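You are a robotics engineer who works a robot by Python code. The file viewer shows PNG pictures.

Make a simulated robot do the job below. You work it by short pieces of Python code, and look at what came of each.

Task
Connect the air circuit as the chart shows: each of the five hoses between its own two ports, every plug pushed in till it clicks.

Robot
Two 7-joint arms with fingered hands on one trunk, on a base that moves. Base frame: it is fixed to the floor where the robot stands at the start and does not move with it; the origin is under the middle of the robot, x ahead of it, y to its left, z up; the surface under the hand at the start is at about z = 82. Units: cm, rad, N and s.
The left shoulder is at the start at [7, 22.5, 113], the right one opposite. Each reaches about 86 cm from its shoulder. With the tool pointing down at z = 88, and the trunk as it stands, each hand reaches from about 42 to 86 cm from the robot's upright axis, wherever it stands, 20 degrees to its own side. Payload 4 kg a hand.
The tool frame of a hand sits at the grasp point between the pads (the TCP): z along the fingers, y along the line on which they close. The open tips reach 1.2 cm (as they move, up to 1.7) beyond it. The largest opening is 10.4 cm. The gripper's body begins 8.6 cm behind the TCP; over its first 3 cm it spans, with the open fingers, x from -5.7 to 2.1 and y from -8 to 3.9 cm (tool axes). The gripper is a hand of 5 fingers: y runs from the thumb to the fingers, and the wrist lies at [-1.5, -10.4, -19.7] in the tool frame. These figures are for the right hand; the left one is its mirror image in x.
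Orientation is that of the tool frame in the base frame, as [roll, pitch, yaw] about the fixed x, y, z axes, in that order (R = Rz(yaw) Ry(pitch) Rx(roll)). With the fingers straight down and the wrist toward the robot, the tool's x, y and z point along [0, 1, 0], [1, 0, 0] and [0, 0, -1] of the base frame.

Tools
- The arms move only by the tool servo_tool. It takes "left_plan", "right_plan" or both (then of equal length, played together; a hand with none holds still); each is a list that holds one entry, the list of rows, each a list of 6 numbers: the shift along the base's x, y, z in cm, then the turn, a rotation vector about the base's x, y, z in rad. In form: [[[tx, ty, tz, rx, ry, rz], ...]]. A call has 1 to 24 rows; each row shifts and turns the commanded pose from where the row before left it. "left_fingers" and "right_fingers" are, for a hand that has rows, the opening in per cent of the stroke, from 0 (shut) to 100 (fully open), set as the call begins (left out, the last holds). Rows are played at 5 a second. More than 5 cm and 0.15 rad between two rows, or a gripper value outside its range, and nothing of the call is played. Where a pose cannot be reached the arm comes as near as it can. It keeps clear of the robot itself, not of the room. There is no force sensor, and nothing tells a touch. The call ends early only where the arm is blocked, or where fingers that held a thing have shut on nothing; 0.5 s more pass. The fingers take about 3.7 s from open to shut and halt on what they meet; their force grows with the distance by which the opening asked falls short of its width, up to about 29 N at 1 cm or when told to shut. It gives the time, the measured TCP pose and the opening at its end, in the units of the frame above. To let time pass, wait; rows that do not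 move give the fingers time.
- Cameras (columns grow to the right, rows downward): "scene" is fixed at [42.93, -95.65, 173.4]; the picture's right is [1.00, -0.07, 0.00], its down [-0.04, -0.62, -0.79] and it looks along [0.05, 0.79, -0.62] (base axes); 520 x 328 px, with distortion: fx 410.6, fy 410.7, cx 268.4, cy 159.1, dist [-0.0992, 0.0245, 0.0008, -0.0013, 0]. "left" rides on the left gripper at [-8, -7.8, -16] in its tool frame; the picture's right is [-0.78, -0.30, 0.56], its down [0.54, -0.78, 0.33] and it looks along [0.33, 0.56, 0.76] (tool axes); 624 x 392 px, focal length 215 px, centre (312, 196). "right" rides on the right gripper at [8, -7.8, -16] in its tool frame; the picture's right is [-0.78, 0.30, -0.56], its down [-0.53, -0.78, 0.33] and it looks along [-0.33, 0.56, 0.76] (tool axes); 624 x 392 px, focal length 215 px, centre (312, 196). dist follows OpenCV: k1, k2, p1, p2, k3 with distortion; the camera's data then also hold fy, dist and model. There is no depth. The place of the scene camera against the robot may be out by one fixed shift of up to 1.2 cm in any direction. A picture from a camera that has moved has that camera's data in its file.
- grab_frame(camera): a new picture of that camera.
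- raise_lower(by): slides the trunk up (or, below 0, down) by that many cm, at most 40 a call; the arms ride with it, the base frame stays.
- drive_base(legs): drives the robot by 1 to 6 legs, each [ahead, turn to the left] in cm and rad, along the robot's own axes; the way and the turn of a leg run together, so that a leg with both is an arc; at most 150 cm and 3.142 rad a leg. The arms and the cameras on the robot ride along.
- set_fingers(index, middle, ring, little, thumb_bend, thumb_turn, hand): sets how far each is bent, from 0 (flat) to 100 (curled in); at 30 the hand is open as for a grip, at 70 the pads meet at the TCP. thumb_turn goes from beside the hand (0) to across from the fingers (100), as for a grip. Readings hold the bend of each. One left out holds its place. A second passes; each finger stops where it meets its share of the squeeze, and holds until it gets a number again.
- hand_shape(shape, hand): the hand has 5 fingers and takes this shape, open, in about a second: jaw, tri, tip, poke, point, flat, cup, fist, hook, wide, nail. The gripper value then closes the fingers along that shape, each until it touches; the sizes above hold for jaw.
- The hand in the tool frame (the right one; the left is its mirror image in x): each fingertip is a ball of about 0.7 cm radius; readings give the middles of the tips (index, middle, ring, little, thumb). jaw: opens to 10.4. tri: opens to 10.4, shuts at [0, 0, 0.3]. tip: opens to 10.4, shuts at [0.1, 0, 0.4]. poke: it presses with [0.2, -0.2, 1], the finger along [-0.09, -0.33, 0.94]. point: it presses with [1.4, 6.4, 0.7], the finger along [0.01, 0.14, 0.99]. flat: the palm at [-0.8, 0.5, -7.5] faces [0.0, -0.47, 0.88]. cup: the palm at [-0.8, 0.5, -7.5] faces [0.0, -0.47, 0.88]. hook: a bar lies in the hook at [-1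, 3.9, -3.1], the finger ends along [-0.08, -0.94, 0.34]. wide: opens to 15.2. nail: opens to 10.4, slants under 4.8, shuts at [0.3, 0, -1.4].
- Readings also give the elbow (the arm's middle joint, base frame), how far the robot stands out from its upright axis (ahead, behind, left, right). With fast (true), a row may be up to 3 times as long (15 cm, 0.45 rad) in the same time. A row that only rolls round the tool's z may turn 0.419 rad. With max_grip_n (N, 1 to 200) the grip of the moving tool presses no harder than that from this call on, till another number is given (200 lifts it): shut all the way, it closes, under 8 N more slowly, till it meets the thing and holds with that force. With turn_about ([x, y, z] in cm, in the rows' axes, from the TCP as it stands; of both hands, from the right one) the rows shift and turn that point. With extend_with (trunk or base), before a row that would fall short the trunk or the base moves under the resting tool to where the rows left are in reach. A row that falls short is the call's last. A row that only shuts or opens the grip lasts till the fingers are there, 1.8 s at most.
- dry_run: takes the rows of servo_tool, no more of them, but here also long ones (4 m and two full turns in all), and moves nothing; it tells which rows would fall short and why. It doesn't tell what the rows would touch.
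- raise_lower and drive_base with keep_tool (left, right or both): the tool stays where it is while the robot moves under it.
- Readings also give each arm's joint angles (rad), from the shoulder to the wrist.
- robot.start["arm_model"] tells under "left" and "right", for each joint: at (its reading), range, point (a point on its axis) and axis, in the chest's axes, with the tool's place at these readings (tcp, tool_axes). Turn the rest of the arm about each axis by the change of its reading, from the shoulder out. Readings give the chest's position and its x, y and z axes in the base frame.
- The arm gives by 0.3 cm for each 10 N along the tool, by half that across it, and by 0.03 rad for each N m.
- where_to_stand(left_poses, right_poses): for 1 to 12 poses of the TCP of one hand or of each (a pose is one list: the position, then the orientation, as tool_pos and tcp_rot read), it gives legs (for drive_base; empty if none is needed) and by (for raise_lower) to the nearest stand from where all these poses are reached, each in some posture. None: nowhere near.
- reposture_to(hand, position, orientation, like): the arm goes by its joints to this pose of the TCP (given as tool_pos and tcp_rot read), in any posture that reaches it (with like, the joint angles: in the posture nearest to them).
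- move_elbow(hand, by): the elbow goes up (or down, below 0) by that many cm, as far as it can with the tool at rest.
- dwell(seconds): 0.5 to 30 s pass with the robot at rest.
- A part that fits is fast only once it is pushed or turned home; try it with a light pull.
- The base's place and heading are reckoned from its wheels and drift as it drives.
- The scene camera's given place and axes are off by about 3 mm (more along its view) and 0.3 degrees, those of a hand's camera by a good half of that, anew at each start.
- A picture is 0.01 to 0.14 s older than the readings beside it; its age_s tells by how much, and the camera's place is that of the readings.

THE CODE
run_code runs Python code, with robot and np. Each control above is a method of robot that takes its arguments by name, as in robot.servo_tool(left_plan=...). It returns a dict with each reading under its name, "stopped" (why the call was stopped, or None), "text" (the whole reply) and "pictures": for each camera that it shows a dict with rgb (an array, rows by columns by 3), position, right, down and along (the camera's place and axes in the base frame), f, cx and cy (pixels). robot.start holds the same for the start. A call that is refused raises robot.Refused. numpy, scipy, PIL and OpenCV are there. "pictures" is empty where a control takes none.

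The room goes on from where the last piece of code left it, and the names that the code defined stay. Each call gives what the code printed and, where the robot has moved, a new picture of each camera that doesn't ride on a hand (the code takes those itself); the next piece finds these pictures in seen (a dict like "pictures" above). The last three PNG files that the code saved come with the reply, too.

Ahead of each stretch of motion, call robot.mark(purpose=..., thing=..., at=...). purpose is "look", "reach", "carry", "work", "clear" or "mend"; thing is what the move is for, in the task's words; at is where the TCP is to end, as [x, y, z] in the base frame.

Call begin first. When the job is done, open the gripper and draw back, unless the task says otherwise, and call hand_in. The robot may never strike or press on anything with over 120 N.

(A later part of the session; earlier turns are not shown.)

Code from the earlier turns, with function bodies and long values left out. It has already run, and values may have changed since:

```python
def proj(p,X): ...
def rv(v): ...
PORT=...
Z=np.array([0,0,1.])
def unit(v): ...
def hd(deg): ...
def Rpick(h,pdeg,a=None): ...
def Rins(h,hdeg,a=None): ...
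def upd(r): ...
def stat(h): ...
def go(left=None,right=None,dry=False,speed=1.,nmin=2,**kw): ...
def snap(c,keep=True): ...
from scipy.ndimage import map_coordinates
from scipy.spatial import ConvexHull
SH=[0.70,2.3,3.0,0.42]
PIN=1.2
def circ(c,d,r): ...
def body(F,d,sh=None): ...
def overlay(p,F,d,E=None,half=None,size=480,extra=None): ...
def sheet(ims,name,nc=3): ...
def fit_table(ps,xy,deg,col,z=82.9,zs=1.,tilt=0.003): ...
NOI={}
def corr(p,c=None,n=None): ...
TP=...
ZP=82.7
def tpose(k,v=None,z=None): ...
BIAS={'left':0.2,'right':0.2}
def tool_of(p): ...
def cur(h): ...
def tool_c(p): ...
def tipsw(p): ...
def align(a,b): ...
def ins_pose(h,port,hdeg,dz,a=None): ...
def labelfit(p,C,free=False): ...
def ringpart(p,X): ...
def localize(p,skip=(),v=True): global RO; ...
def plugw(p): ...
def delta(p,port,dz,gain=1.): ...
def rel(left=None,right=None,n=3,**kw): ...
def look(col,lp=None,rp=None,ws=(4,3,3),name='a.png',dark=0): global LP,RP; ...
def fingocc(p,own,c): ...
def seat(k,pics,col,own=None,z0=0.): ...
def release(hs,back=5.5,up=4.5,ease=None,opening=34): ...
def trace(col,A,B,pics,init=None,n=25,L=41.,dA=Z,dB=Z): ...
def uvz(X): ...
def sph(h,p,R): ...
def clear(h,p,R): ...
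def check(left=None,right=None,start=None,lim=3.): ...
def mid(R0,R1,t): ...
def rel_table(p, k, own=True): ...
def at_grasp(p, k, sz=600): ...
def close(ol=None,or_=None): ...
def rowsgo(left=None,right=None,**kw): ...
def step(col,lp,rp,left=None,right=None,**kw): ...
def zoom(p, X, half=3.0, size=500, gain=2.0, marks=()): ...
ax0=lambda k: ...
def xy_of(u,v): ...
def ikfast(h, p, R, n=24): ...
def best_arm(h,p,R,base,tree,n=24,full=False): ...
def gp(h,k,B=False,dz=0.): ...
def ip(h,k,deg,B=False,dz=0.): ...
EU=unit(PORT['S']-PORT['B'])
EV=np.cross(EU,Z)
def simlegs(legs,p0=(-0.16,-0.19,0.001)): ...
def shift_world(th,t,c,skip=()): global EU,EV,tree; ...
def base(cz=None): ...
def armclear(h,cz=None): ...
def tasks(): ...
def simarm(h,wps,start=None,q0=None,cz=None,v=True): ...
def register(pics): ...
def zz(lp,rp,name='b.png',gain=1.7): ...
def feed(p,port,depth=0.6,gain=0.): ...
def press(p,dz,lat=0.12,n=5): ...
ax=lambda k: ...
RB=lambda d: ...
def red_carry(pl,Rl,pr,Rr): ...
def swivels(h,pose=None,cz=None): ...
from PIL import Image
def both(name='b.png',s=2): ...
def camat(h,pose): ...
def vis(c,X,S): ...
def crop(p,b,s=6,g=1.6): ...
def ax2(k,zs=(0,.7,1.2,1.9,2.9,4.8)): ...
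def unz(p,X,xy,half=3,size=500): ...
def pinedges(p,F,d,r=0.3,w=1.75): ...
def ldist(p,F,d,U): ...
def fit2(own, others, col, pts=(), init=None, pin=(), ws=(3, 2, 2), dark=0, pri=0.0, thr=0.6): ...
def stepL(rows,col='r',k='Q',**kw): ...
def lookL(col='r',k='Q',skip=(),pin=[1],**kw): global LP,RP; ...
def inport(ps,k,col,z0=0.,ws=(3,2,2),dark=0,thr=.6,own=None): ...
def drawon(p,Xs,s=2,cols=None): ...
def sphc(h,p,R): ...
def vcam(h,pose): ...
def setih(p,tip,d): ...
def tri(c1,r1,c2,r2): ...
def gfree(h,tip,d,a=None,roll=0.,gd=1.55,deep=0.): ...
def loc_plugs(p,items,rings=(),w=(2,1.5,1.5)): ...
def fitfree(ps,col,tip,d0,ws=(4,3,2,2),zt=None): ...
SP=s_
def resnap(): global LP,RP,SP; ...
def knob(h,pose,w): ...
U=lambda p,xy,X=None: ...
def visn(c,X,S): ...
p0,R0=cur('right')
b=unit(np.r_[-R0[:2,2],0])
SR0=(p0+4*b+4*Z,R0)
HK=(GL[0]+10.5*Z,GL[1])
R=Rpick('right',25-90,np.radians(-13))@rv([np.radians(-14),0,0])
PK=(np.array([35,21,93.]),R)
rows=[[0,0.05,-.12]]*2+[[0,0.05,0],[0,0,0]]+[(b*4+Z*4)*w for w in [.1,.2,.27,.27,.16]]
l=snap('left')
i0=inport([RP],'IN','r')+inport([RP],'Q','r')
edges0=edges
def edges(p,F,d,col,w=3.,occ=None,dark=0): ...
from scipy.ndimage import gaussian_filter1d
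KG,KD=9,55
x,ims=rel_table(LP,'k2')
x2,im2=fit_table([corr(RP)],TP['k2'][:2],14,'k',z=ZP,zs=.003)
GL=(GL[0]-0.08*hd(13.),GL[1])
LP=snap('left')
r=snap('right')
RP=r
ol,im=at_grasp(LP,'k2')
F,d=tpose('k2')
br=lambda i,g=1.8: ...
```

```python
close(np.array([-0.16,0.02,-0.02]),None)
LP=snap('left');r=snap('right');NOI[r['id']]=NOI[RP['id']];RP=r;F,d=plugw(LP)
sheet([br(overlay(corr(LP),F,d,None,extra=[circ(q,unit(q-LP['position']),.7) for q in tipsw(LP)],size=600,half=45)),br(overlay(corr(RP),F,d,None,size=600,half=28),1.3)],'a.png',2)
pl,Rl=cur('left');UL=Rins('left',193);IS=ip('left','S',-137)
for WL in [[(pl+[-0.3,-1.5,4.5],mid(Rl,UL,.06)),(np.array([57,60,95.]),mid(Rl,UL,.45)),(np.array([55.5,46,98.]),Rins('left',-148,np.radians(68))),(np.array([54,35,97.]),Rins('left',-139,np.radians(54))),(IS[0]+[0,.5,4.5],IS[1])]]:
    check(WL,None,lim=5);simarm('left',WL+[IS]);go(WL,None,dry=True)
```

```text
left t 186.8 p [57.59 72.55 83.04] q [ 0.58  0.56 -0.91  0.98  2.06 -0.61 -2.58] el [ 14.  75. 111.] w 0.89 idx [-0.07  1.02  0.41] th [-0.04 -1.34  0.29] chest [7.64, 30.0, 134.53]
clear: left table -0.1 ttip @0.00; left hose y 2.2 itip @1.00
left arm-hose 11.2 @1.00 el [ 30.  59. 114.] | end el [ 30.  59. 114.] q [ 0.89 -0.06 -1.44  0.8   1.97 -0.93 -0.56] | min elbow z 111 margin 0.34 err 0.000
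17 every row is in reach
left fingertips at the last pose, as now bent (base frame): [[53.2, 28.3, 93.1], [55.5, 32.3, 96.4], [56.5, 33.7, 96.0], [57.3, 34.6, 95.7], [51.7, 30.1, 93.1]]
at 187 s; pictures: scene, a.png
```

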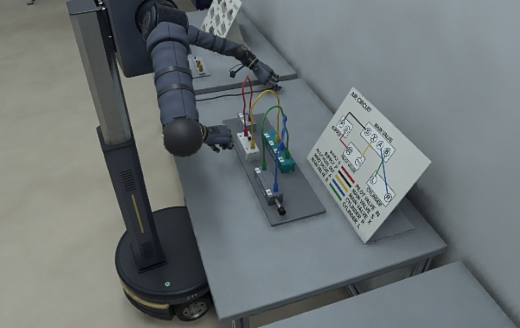

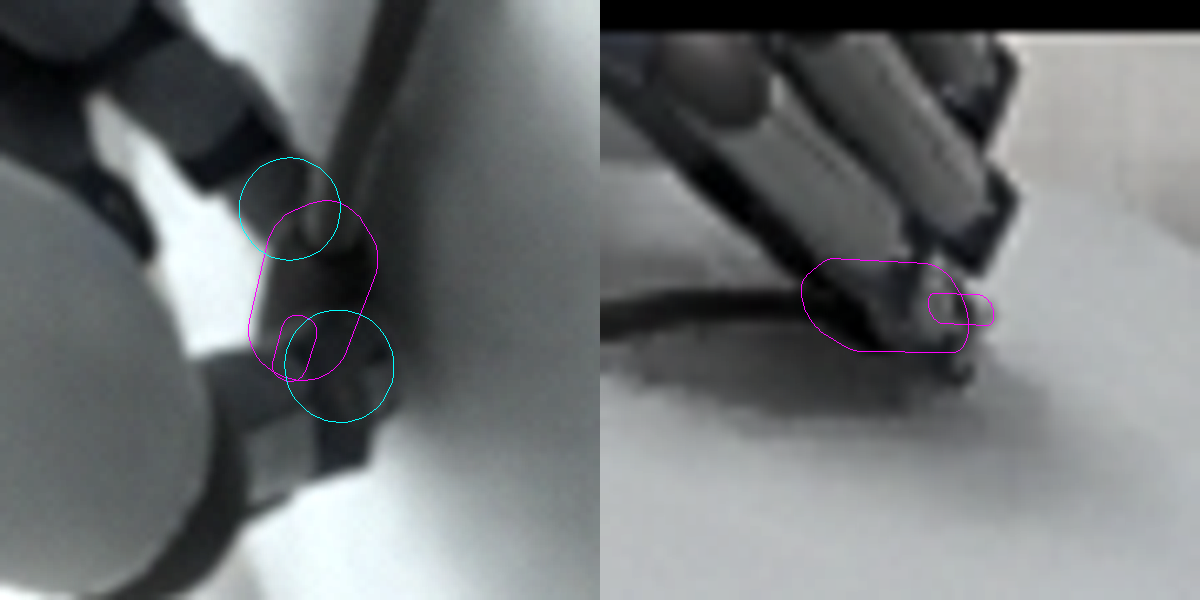

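```python
from scipy.optimize import minimize
def elast(z0,lg,Fx,th0=np.pi/2,L=41.,mp=10.,n=20):
    ds=np.r_[np.full(n,L/n),4.1];m=np.r_[np.full(n,L/n),mp];EI=lg**3
    def pos(th): return np.cumsum(ds*np.cos(th)),z0+np.cumsum(ds*np.sin(th))
    def E(th):
        x,z=pos(th);zm=z-ds*np.sin(th)*np.r_[np.full(n,.5),.6]
        return (EI/2*(np.diff(np.r_[th0,th])**2).sum()/(L/n)+(m*zm).sum()-Fx*x[-1]+500*(np.minimum(z-82.35,0)**2).sum())/100
    s=minimize(E,np.r_[np.linspace(th0,-1,11),np.linspace(-1,-.5,10)],method='BFGS');x,z=pos(s.x);N=-1000*np.minimum(z-82.35,0).sum()
    return x,z,np.degrees(s.x[-1]),N
for lg in (9,11,13):
    for z0 in (90.3,93.5,97):
        o=[]
        for Fx in (-8,0,10,18):
            x,z,p,N=elast(z0,lg,Fx);o.append('mu %.1f: x %.0f apex %.0f pitch %.0f z20 %.0f'%(Fx/N,x[-1],z.max(),p,np.interp(20,x,z)))
        print(lg,z0,' | '.join(o))
```

```text
9 90.3 mu -0.3: x 40 apex 93 pitch 0 z20 83 | mu 0.0: x 41 apex 93 pitch 0 z20 84 | mu 0.4: x 42 apex 93 pitch 0 z20 84 | mu 0.9: x 42 apex 92 pitch 0 z20 85
9 93.5 mu -0.3: x 39 apex 96 pitch 0 z20 83 | mu 0.0: x 40 apex 96 pitch 0 z20 84 | mu 0.5: x 41 apex 96 pitch 0 z20 85 | mu 1.1: x 41 apex 95 pitch 0 z20 86
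9 97 mu -0.3: x 36 apex 100 pitch 0 z20 83 | mu 0.0: x 38 apex 99 pitch 0 z20 84 | mu 0.6: x 39 apex 99 pitch 0 z20 86 | mu 1.3: x 40 apex 99 pitch -0 z20 87
11 90.3 mu -0.3: x 40 apex 94 pitch 0 z20 86 | mu 0.0: x 41 apex 94 pitch 0 z20 86 | mu 0.6: x 41 apex 94 pitch 0 z20 86 | mu 1.2: x 42 apex 93 pitch 0 z20 86
11 93.5 mu -0.3: x 38 apex 97 pitch 0 z20 86 | mu 0.0: x 39 apex 97 pitch 0 z20 87 | mu 0.6: x 40 apex 96 pitch -0 z20 87 | mu 1.5: x 41 apex 96 pitch -0 z20 88
11 97 mu -0.3: x 36 apex 100 pitch 0 z20 87 | mu 0.0: x 38 apex 100 pitch -0 z20 87 | mu 0.8: x 39 apex 100 pitch -4 z20 89 | mu 1.8: x 39 apex 99 pitch -8 z20 89
13 90.3 mu -0.4: x 39 apex 95 pitch -5 z20 89 | mu 0.0: x 40 apex 95 pitch -6 z20 89 | mu 0.7: x 41 apex 95 pitch -7 z20 89 | mu 1.6: x 41 apex 94 pitch -7 z20 89
13 93.5 mu -0.4: x 38 apex 99 pitch -14 z20 91 | mu 0.0: x 39 apex 98 pitch -13 z20 91 | mu 0.8: x 40 apex 97 pitch -13 z20 91 | mu 2.0: x 40 apex 97 pitch -13 z20 91
13 97 mu -0.4: x 36 apex 102 pitch -26 z20 94 | mu 0.0: x 37 apex 101 pitch -22 z20 93 | mu 1.0: x 38 apex 101 pitch -21 z20 93 | mu 2.8: x 39 apex 100 pitch -20 z20 92
at 187 s; pictures: none, as the robot has not moved
```

```python
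robot.mark(purpose='carry',thing='black hose, first plug to main valve S',at=[float(x) for x in WL[-1][0]])
go(WL,None,speed=0.75)
def resnapL():
    global LP,RP,SP
    LP=localize(snap('left'),skip=('Q','IN'));r=snap('right');NOI[r['id']]=NOI[RP['id']];RP=r;s_=snap('scene');NOI[s_['id']]=NOI[SP['id']];SP=s_
resnapL();both()
XC=PORT['S']+5.5*Z
mk=[[PORT['S'],PORT['S']+8*Z]]+[[PORT['S']+z*Z-.15*e,PORT['S']+z*Z+.15*e] for z in (3,4.2,7.1) for e in (EU,EV)]
sheet([zoom(p,XC,3,size=600,gain=g,marks=mk) for p,g in zip((LP,RP,SP),(2.4,1.8,1.8))],'a.png',3)
```

```text
left err [-0.05 -0.06 -0.02] [-0.002, 0.005, -0.004]
left t 191.7 p [52.7  29.42 93.49] q [ 0.97  0.01 -1.48  0.99  1.97 -0.91 -0.41] el [ 31.  63. 116.] w 0.8 idx [-0.24  1.02  0.55] th [-0.04 -1.34  0.29] chest [7.7, 30.02, 134.39]
176 left shift [ 0.07 -0.01 -0.06] [0.13 0.77 0.09] A:lab:0.04 B:lab:0.03 L:lab:0.10
at 192 s; pictures: scene, b.png, a.png
```

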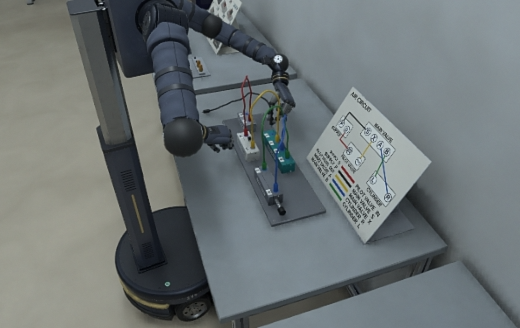

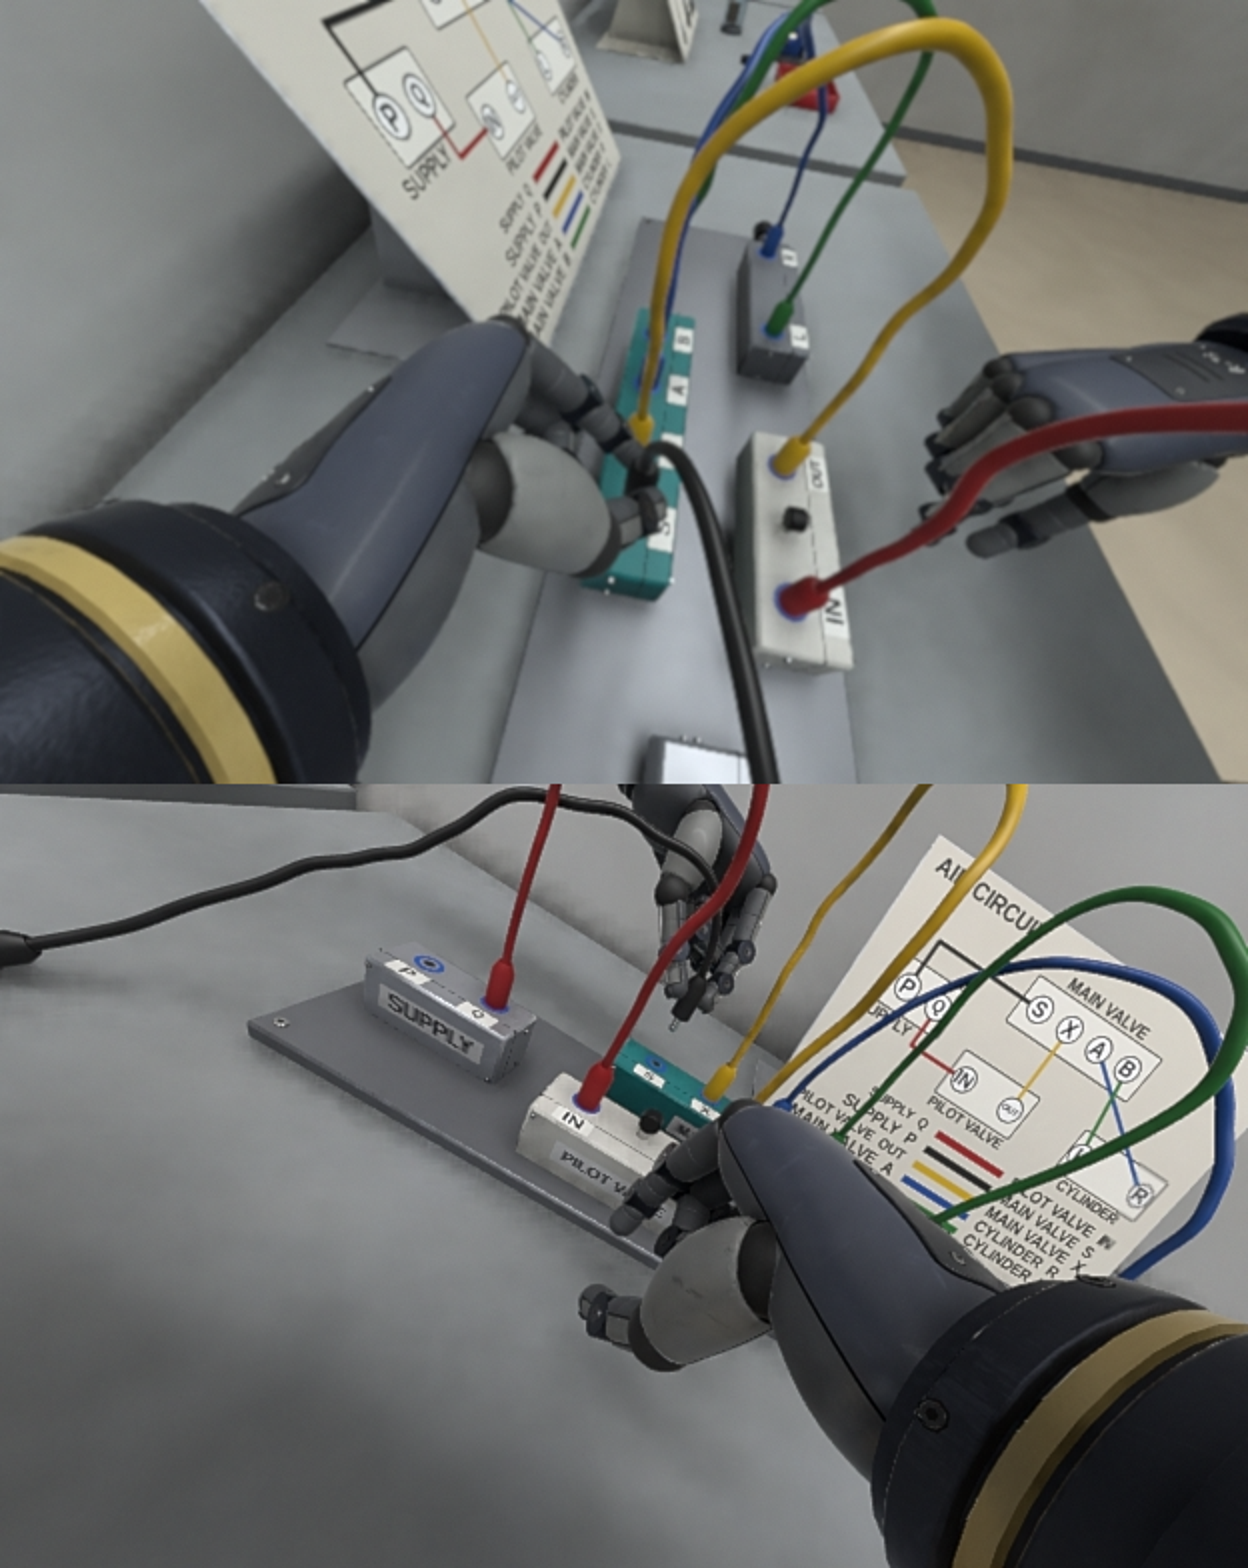

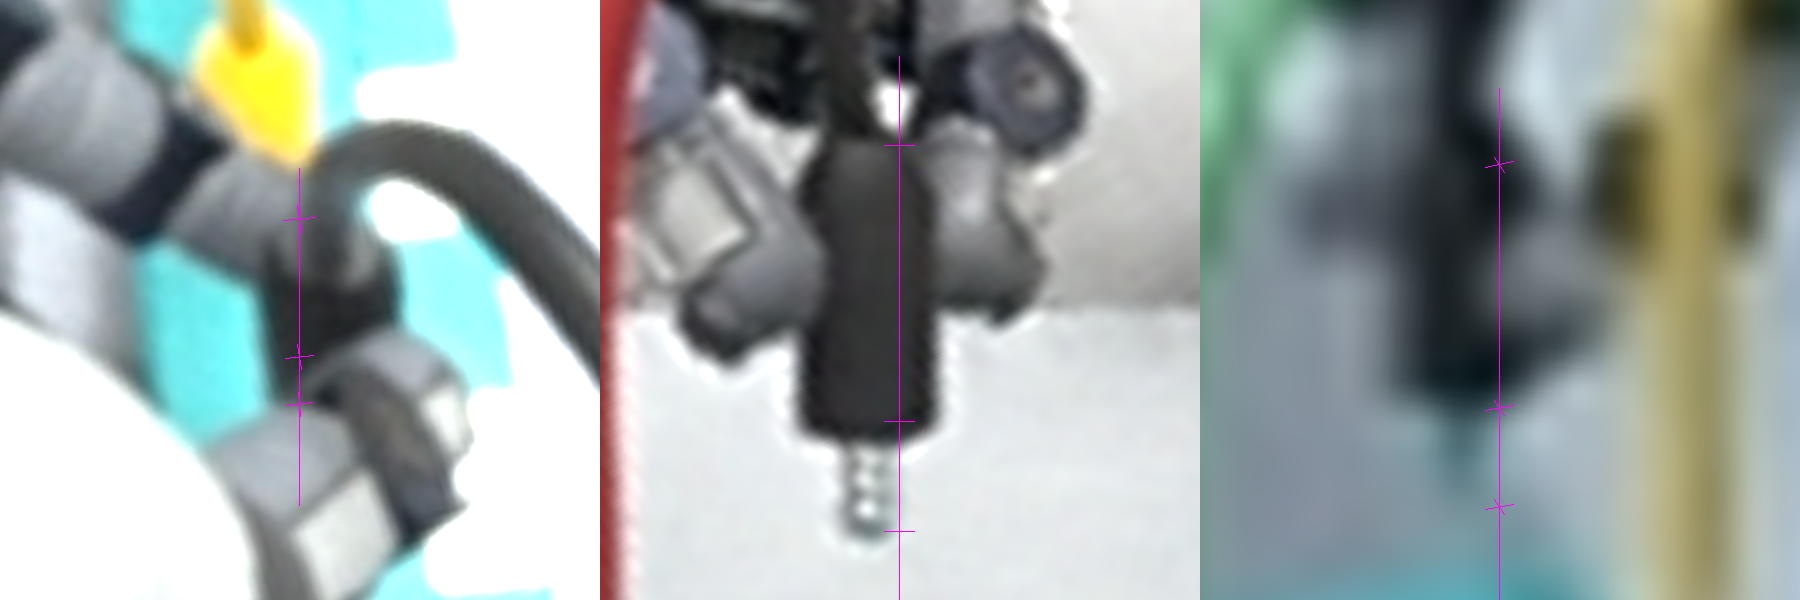

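```python
pts=[(0,-2.9,U(LP,[328,248]),.7),(1,-2.9,U(RP,[266,145]),.4),(1,PIN,U(RP,[268,540]),.3),(2,0.6,U(SP,[262,445]),.6)]
KD=40
F,d,ims=fit2(LP,[RP,SP],'k',pts,init=(PORT['S']+[-.35,.25,4.2],-Z),use=[0,1],ws=(2.5,2,2));sheet([br(i) for i in ims],'b.png',3)
HL=ins_pose('left','S',-137,0.45);SL=ins_pose('left','S',-137,-1.2);check([HL,SL],None,lim=4);simarm('left',[HL,SL]);print(HL[0]-cur('left')[0])
```

```text
left d [-0.043, -0.019, -0.999] | tool F [ 0.91 -0.15  1.69] tip [ 1.67 -0.17  2.61] a 50.3 side -0.8 sd tip [0.05 0.04 0.03] [(22, -0.15, 0.09), (46, -0.15, 0.19)] {}
   >> S tip off [-0.46  0.2   3.08] face off [-0.41  0.22  4.28] lean 2.7
clear: left box 0.7 ttip @1.00; left hose y 2.0 itip @1.00; left hose r 3.6 cam @1.00
left arm-hose 11.3 @1.00 el [ 30.  60. 114.] | end el [ 30.  60. 114.] q [ 0.91 -0.04 -1.47  0.85  1.97 -0.89 -0.55] | min elbow z 114 margin 0.36 err 0.000
[ 0.41 -0.28 -2.68]
at 195 s; pictures: b.png
```

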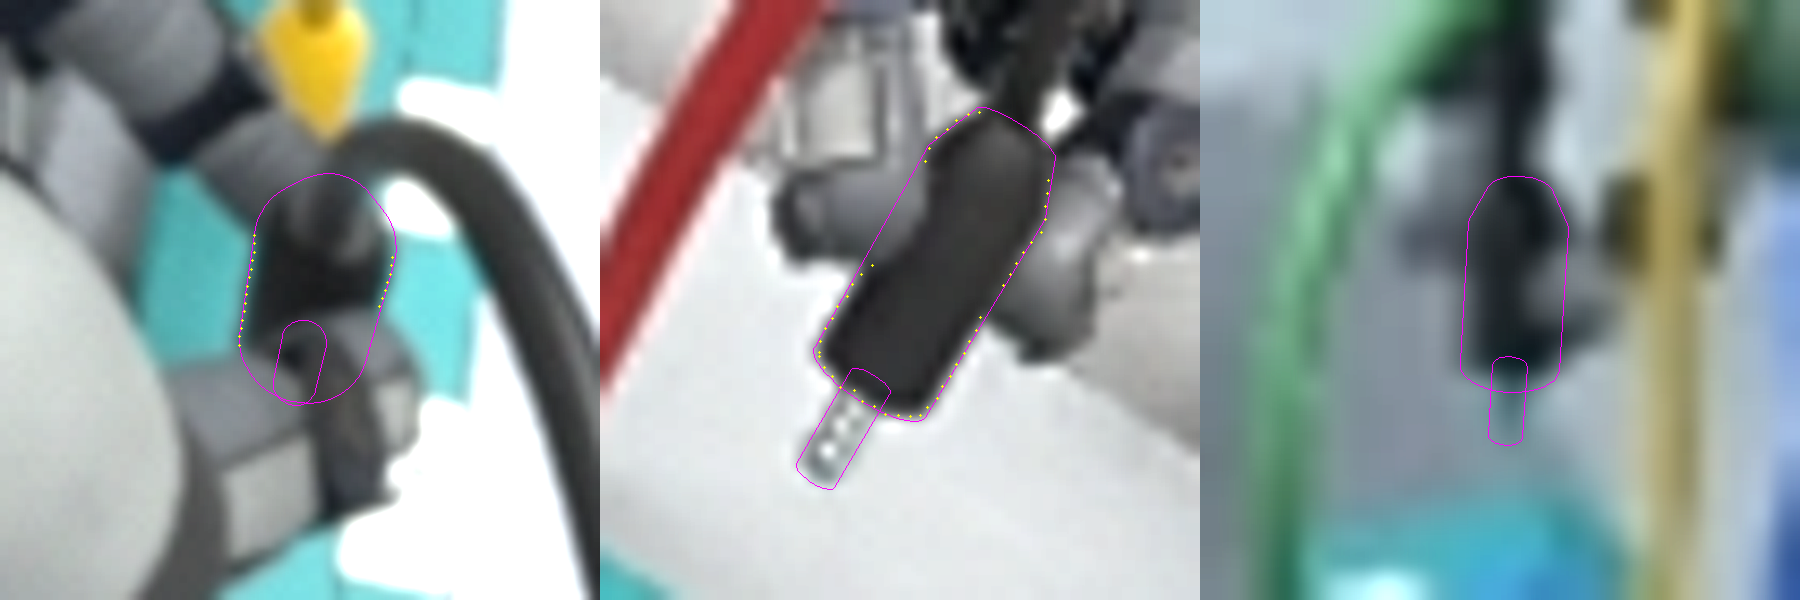

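```python
BIAS.update(left=-0.14,right=-0.14)
off=tool_c(LP)[0]-cur('left')[0];go([(HL[0]-off,HL[1])],None,nmin=5);resnapL()
def showL(k,zs=(0,1.2,2.9,4.1),ims=()):
    global XC
    XC=PORT[k]+2.2*Z;sheet([zoom(p,XC,3,size=600,gain=g,marks=ax2(k,zs)) for p,g in zip((LP,RP,SP),(2.2,1.8,1.8))]+[br(i) for i in ims],'a.png',3)
F,d,ims=fit2(LP,[RP,SP],'k',use=[0,1],ws=(3,2.5,2,2),pri=.5);showL('S',(0,.45,1.65,4.55),ims)
```

```text
left err [ 0.04 -0.06 -0.19] [-0.003, 0.001, -0.005]
left t 198.9 p [53.07 29.12 90.71] q [ 0.94 -0.02 -1.5   0.92  1.98 -0.87 -0.49] el [ 31.  61. 115.] w 0.8 idx [-0.09  1.08  0.43] th [ 0.08 -1.29  0.29] chest [7.69, 30.02, 134.41]
179 left shift [-0.02 -0.08  0.01] [-0.38  0.35  0.8 ] A:lab:0.11 B:lab:0.04 L:lab:0.02 R:lab:0.18
left d [0.001, -0.007, -1.0] | tool F [ 0.91 -0.19  1.61] tip [ 1.67 -0.2   2.54] a 50.4 side -0.6 sd tip [0.05 0.06 0.04] [(23, -0.26, 0.13), (43, -0.17, 0.17)] {}
   >> S tip off [-0.04 -0.08  0.43] face off [-0.04 -0.07  1.63] lean 0.4
at 199 s; pictures: scene, a.png
```

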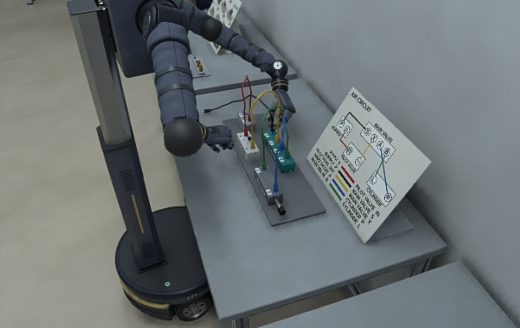

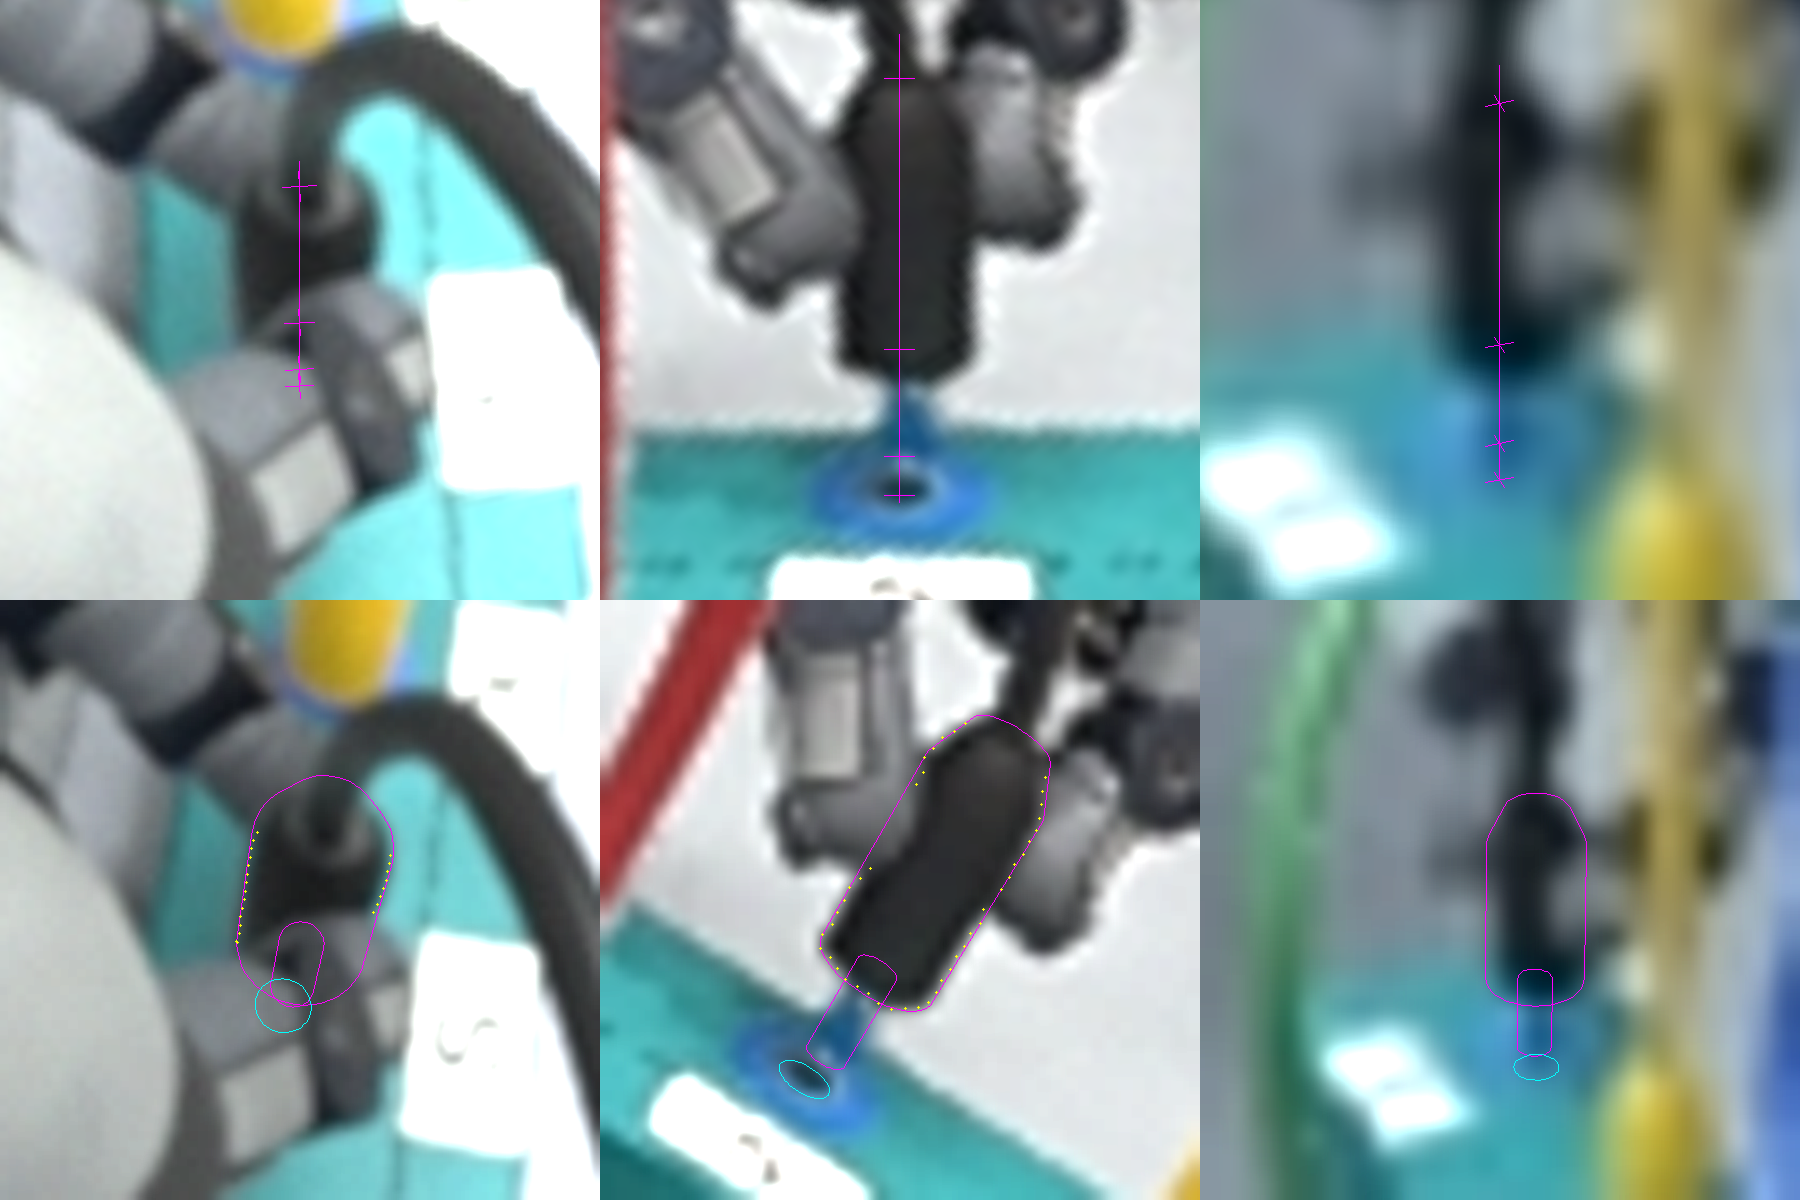

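```python
robot.mark(purpose='work',thing='black plug, push into main valve S',at=[float(x) for x in cur('left')[0]-1.6*Z])
def stepK(rows,k,free=True):
    t0=tool_c(LP)[0];rowsgo(rows,None);resnapL();print('cmd',np.sum([x[:3] for x in rows],axis=0),'moved',tool_c(LP)[0]-t0);z=(plugw(LP)[0]-PORT[k])[2];print('rigid face',plugw(LP)[0]-PORT[k])
    ims=fit2(LP,[RP,SP],'k',use=[0,1],ws=(3,2.5,2,2),pri=.5)[2] if free else [i.resize((600,600)) for i in inport([LP,RP],k,'k',z0=max(z,0),own=LP)]
    showL(k,ims=ims)
stepK(feed(LP,'S',.62,0.),'S')
```

```text
left t 201.0 p [53.12 29.23 89.94] q [ 0.93 -0.03 -1.49  0.88  1.99 -0.88 -0.53] el [ 31.  61. 115.] w 0.86 idx [-0.11  1.02  0.49] th [-0.03 -1.24  0.22] chest [7.67, 30.04, 134.41]
182 left shift [ 0.06 -0.07 -0.04] [-0.38  0.82  0.73] A:lab:0.05 B:lab:0.10 L:lab:0.12 R:lab:0.10
cmd [ 0.04  0.08 -1.05] moved [ 0.12  0.1  -0.83]
rigid face [0.08 0.03 0.8 ]
left d [-0.068, 0.009, -0.998] | tool F [ 0.77 -0.25  1.67] tip [ 1.49 -0.33  2.63] a 52.7 side -4.0 sd tip [0.11 0.07 0.05] [(16, -0.22, 0.09), (39, -0.16, 0.19)] {}
   >> S tip off [-0.15 -0.01 -0.36] face off [-0.07 -0.02  0.84] lean 4.0
at 201 s; pictures: scene, a.png
```

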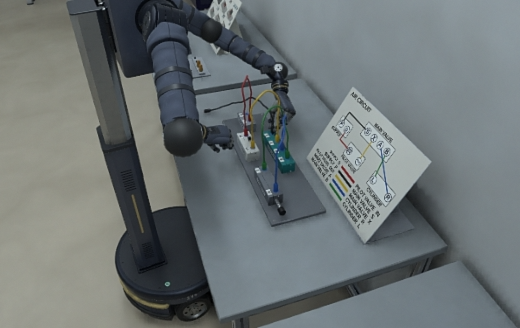

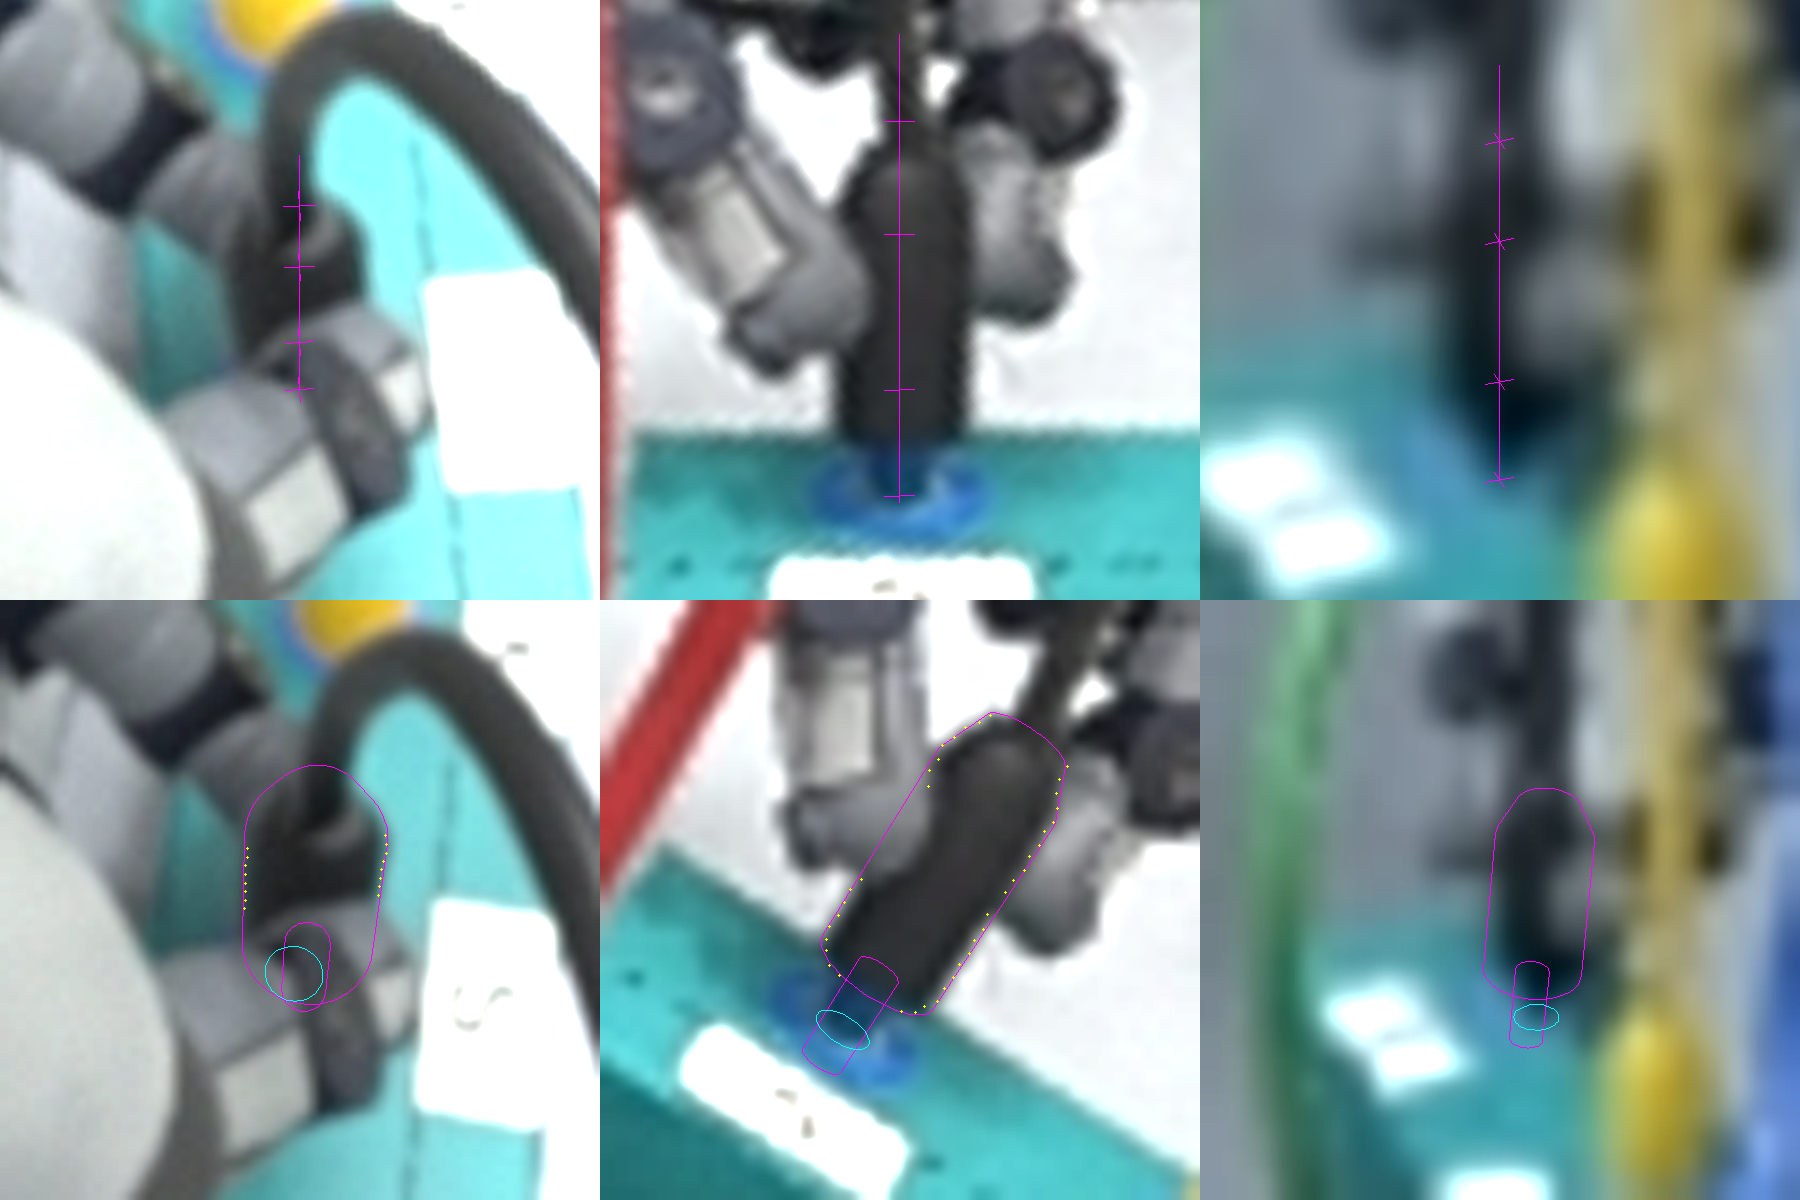

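```python
stepK([r+np.array([-.08,0,0])/5 for r in press(LP,1.35)],'S',False)
```

```text
left t 202.7 p [53.18 29.22 89.02] q [ 0.91 -0.05 -1.48  0.84  1.98 -0.88 -0.56] el [ 31.  60. 115.] w 0.68 idx [-0.11  1.02  0.49] th [-0.32 -1.17  0.21] chest [7.55, 29.94, 134.44]
185 left shift [ 0.02 -0.09 -0.07] [0.08 0.62 0.59] S:lab:0.07 A:lab:0.02 B:lab:0.03 L:lab:0.05 R:lab:0.04
cmd [-0.06  0.12 -1.35] moved [ 0.03 -0.   -0.96]
rigid face [-0.03 -0.04 -0.13]
S k face z 0.03 +- 0.04 tilt [-2.3  2.2] xy [-0. -0.] [10, 36]
at 203 s; pictures: scene, a.png
```

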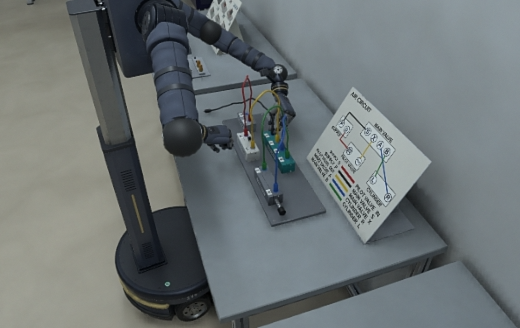

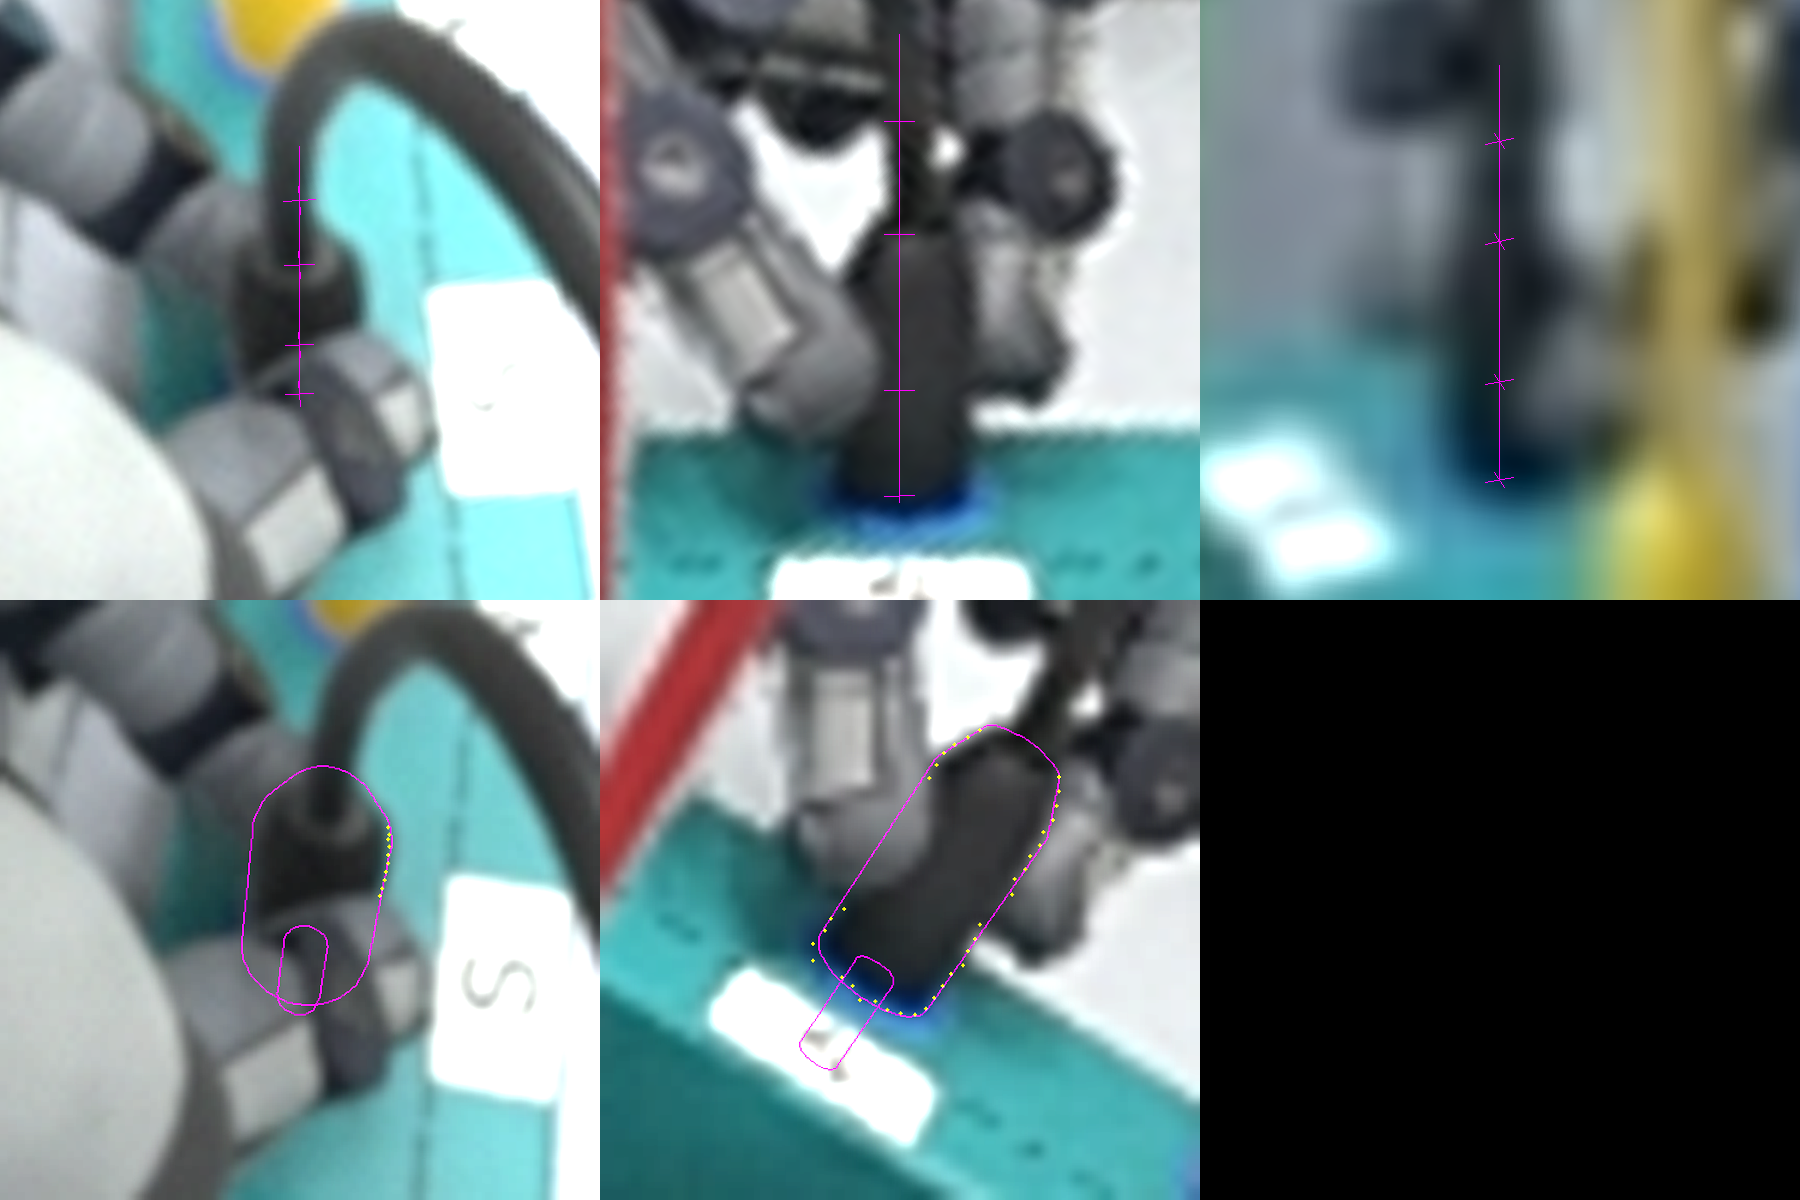

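```python
stepK(press(LP,-1.1,n=3),'S',False);both()
sheet([zoom(SP,[38,48,88],20,size=900,gain=1.4)],'c.png',1)
```

```text
left t 203.7 p [53.01 29.33 89.17] q [ 0.91 -0.03 -1.49  0.88  1.97 -0.87 -0.53] el [ 31.  61. 114.] w 0.63 idx [-0.11  1.02  0.49] th [ 0.01 -1.3   0.21] chest [7.7, 29.95, 134.35]
188 left shift [ 0.   -0.19  0.03] [-0.1  -0.17 -0.2 ] S:lab:0.07 A:lab:0.03 B:lab:0.02 L:lab:0.08 R:lab:0.06
cmd [-0.02 -0.12  1.1 ] moved [-0.2   0.    0.25]
rigid face [-0.21  0.02  0.28]
S k face z 0.02 +- 0.05 tilt [ 0.8 -0. ] xy [-0.01  0.01] [8, 41]
at 204 s; pictures: scene, a.png, b.png, c.png
```

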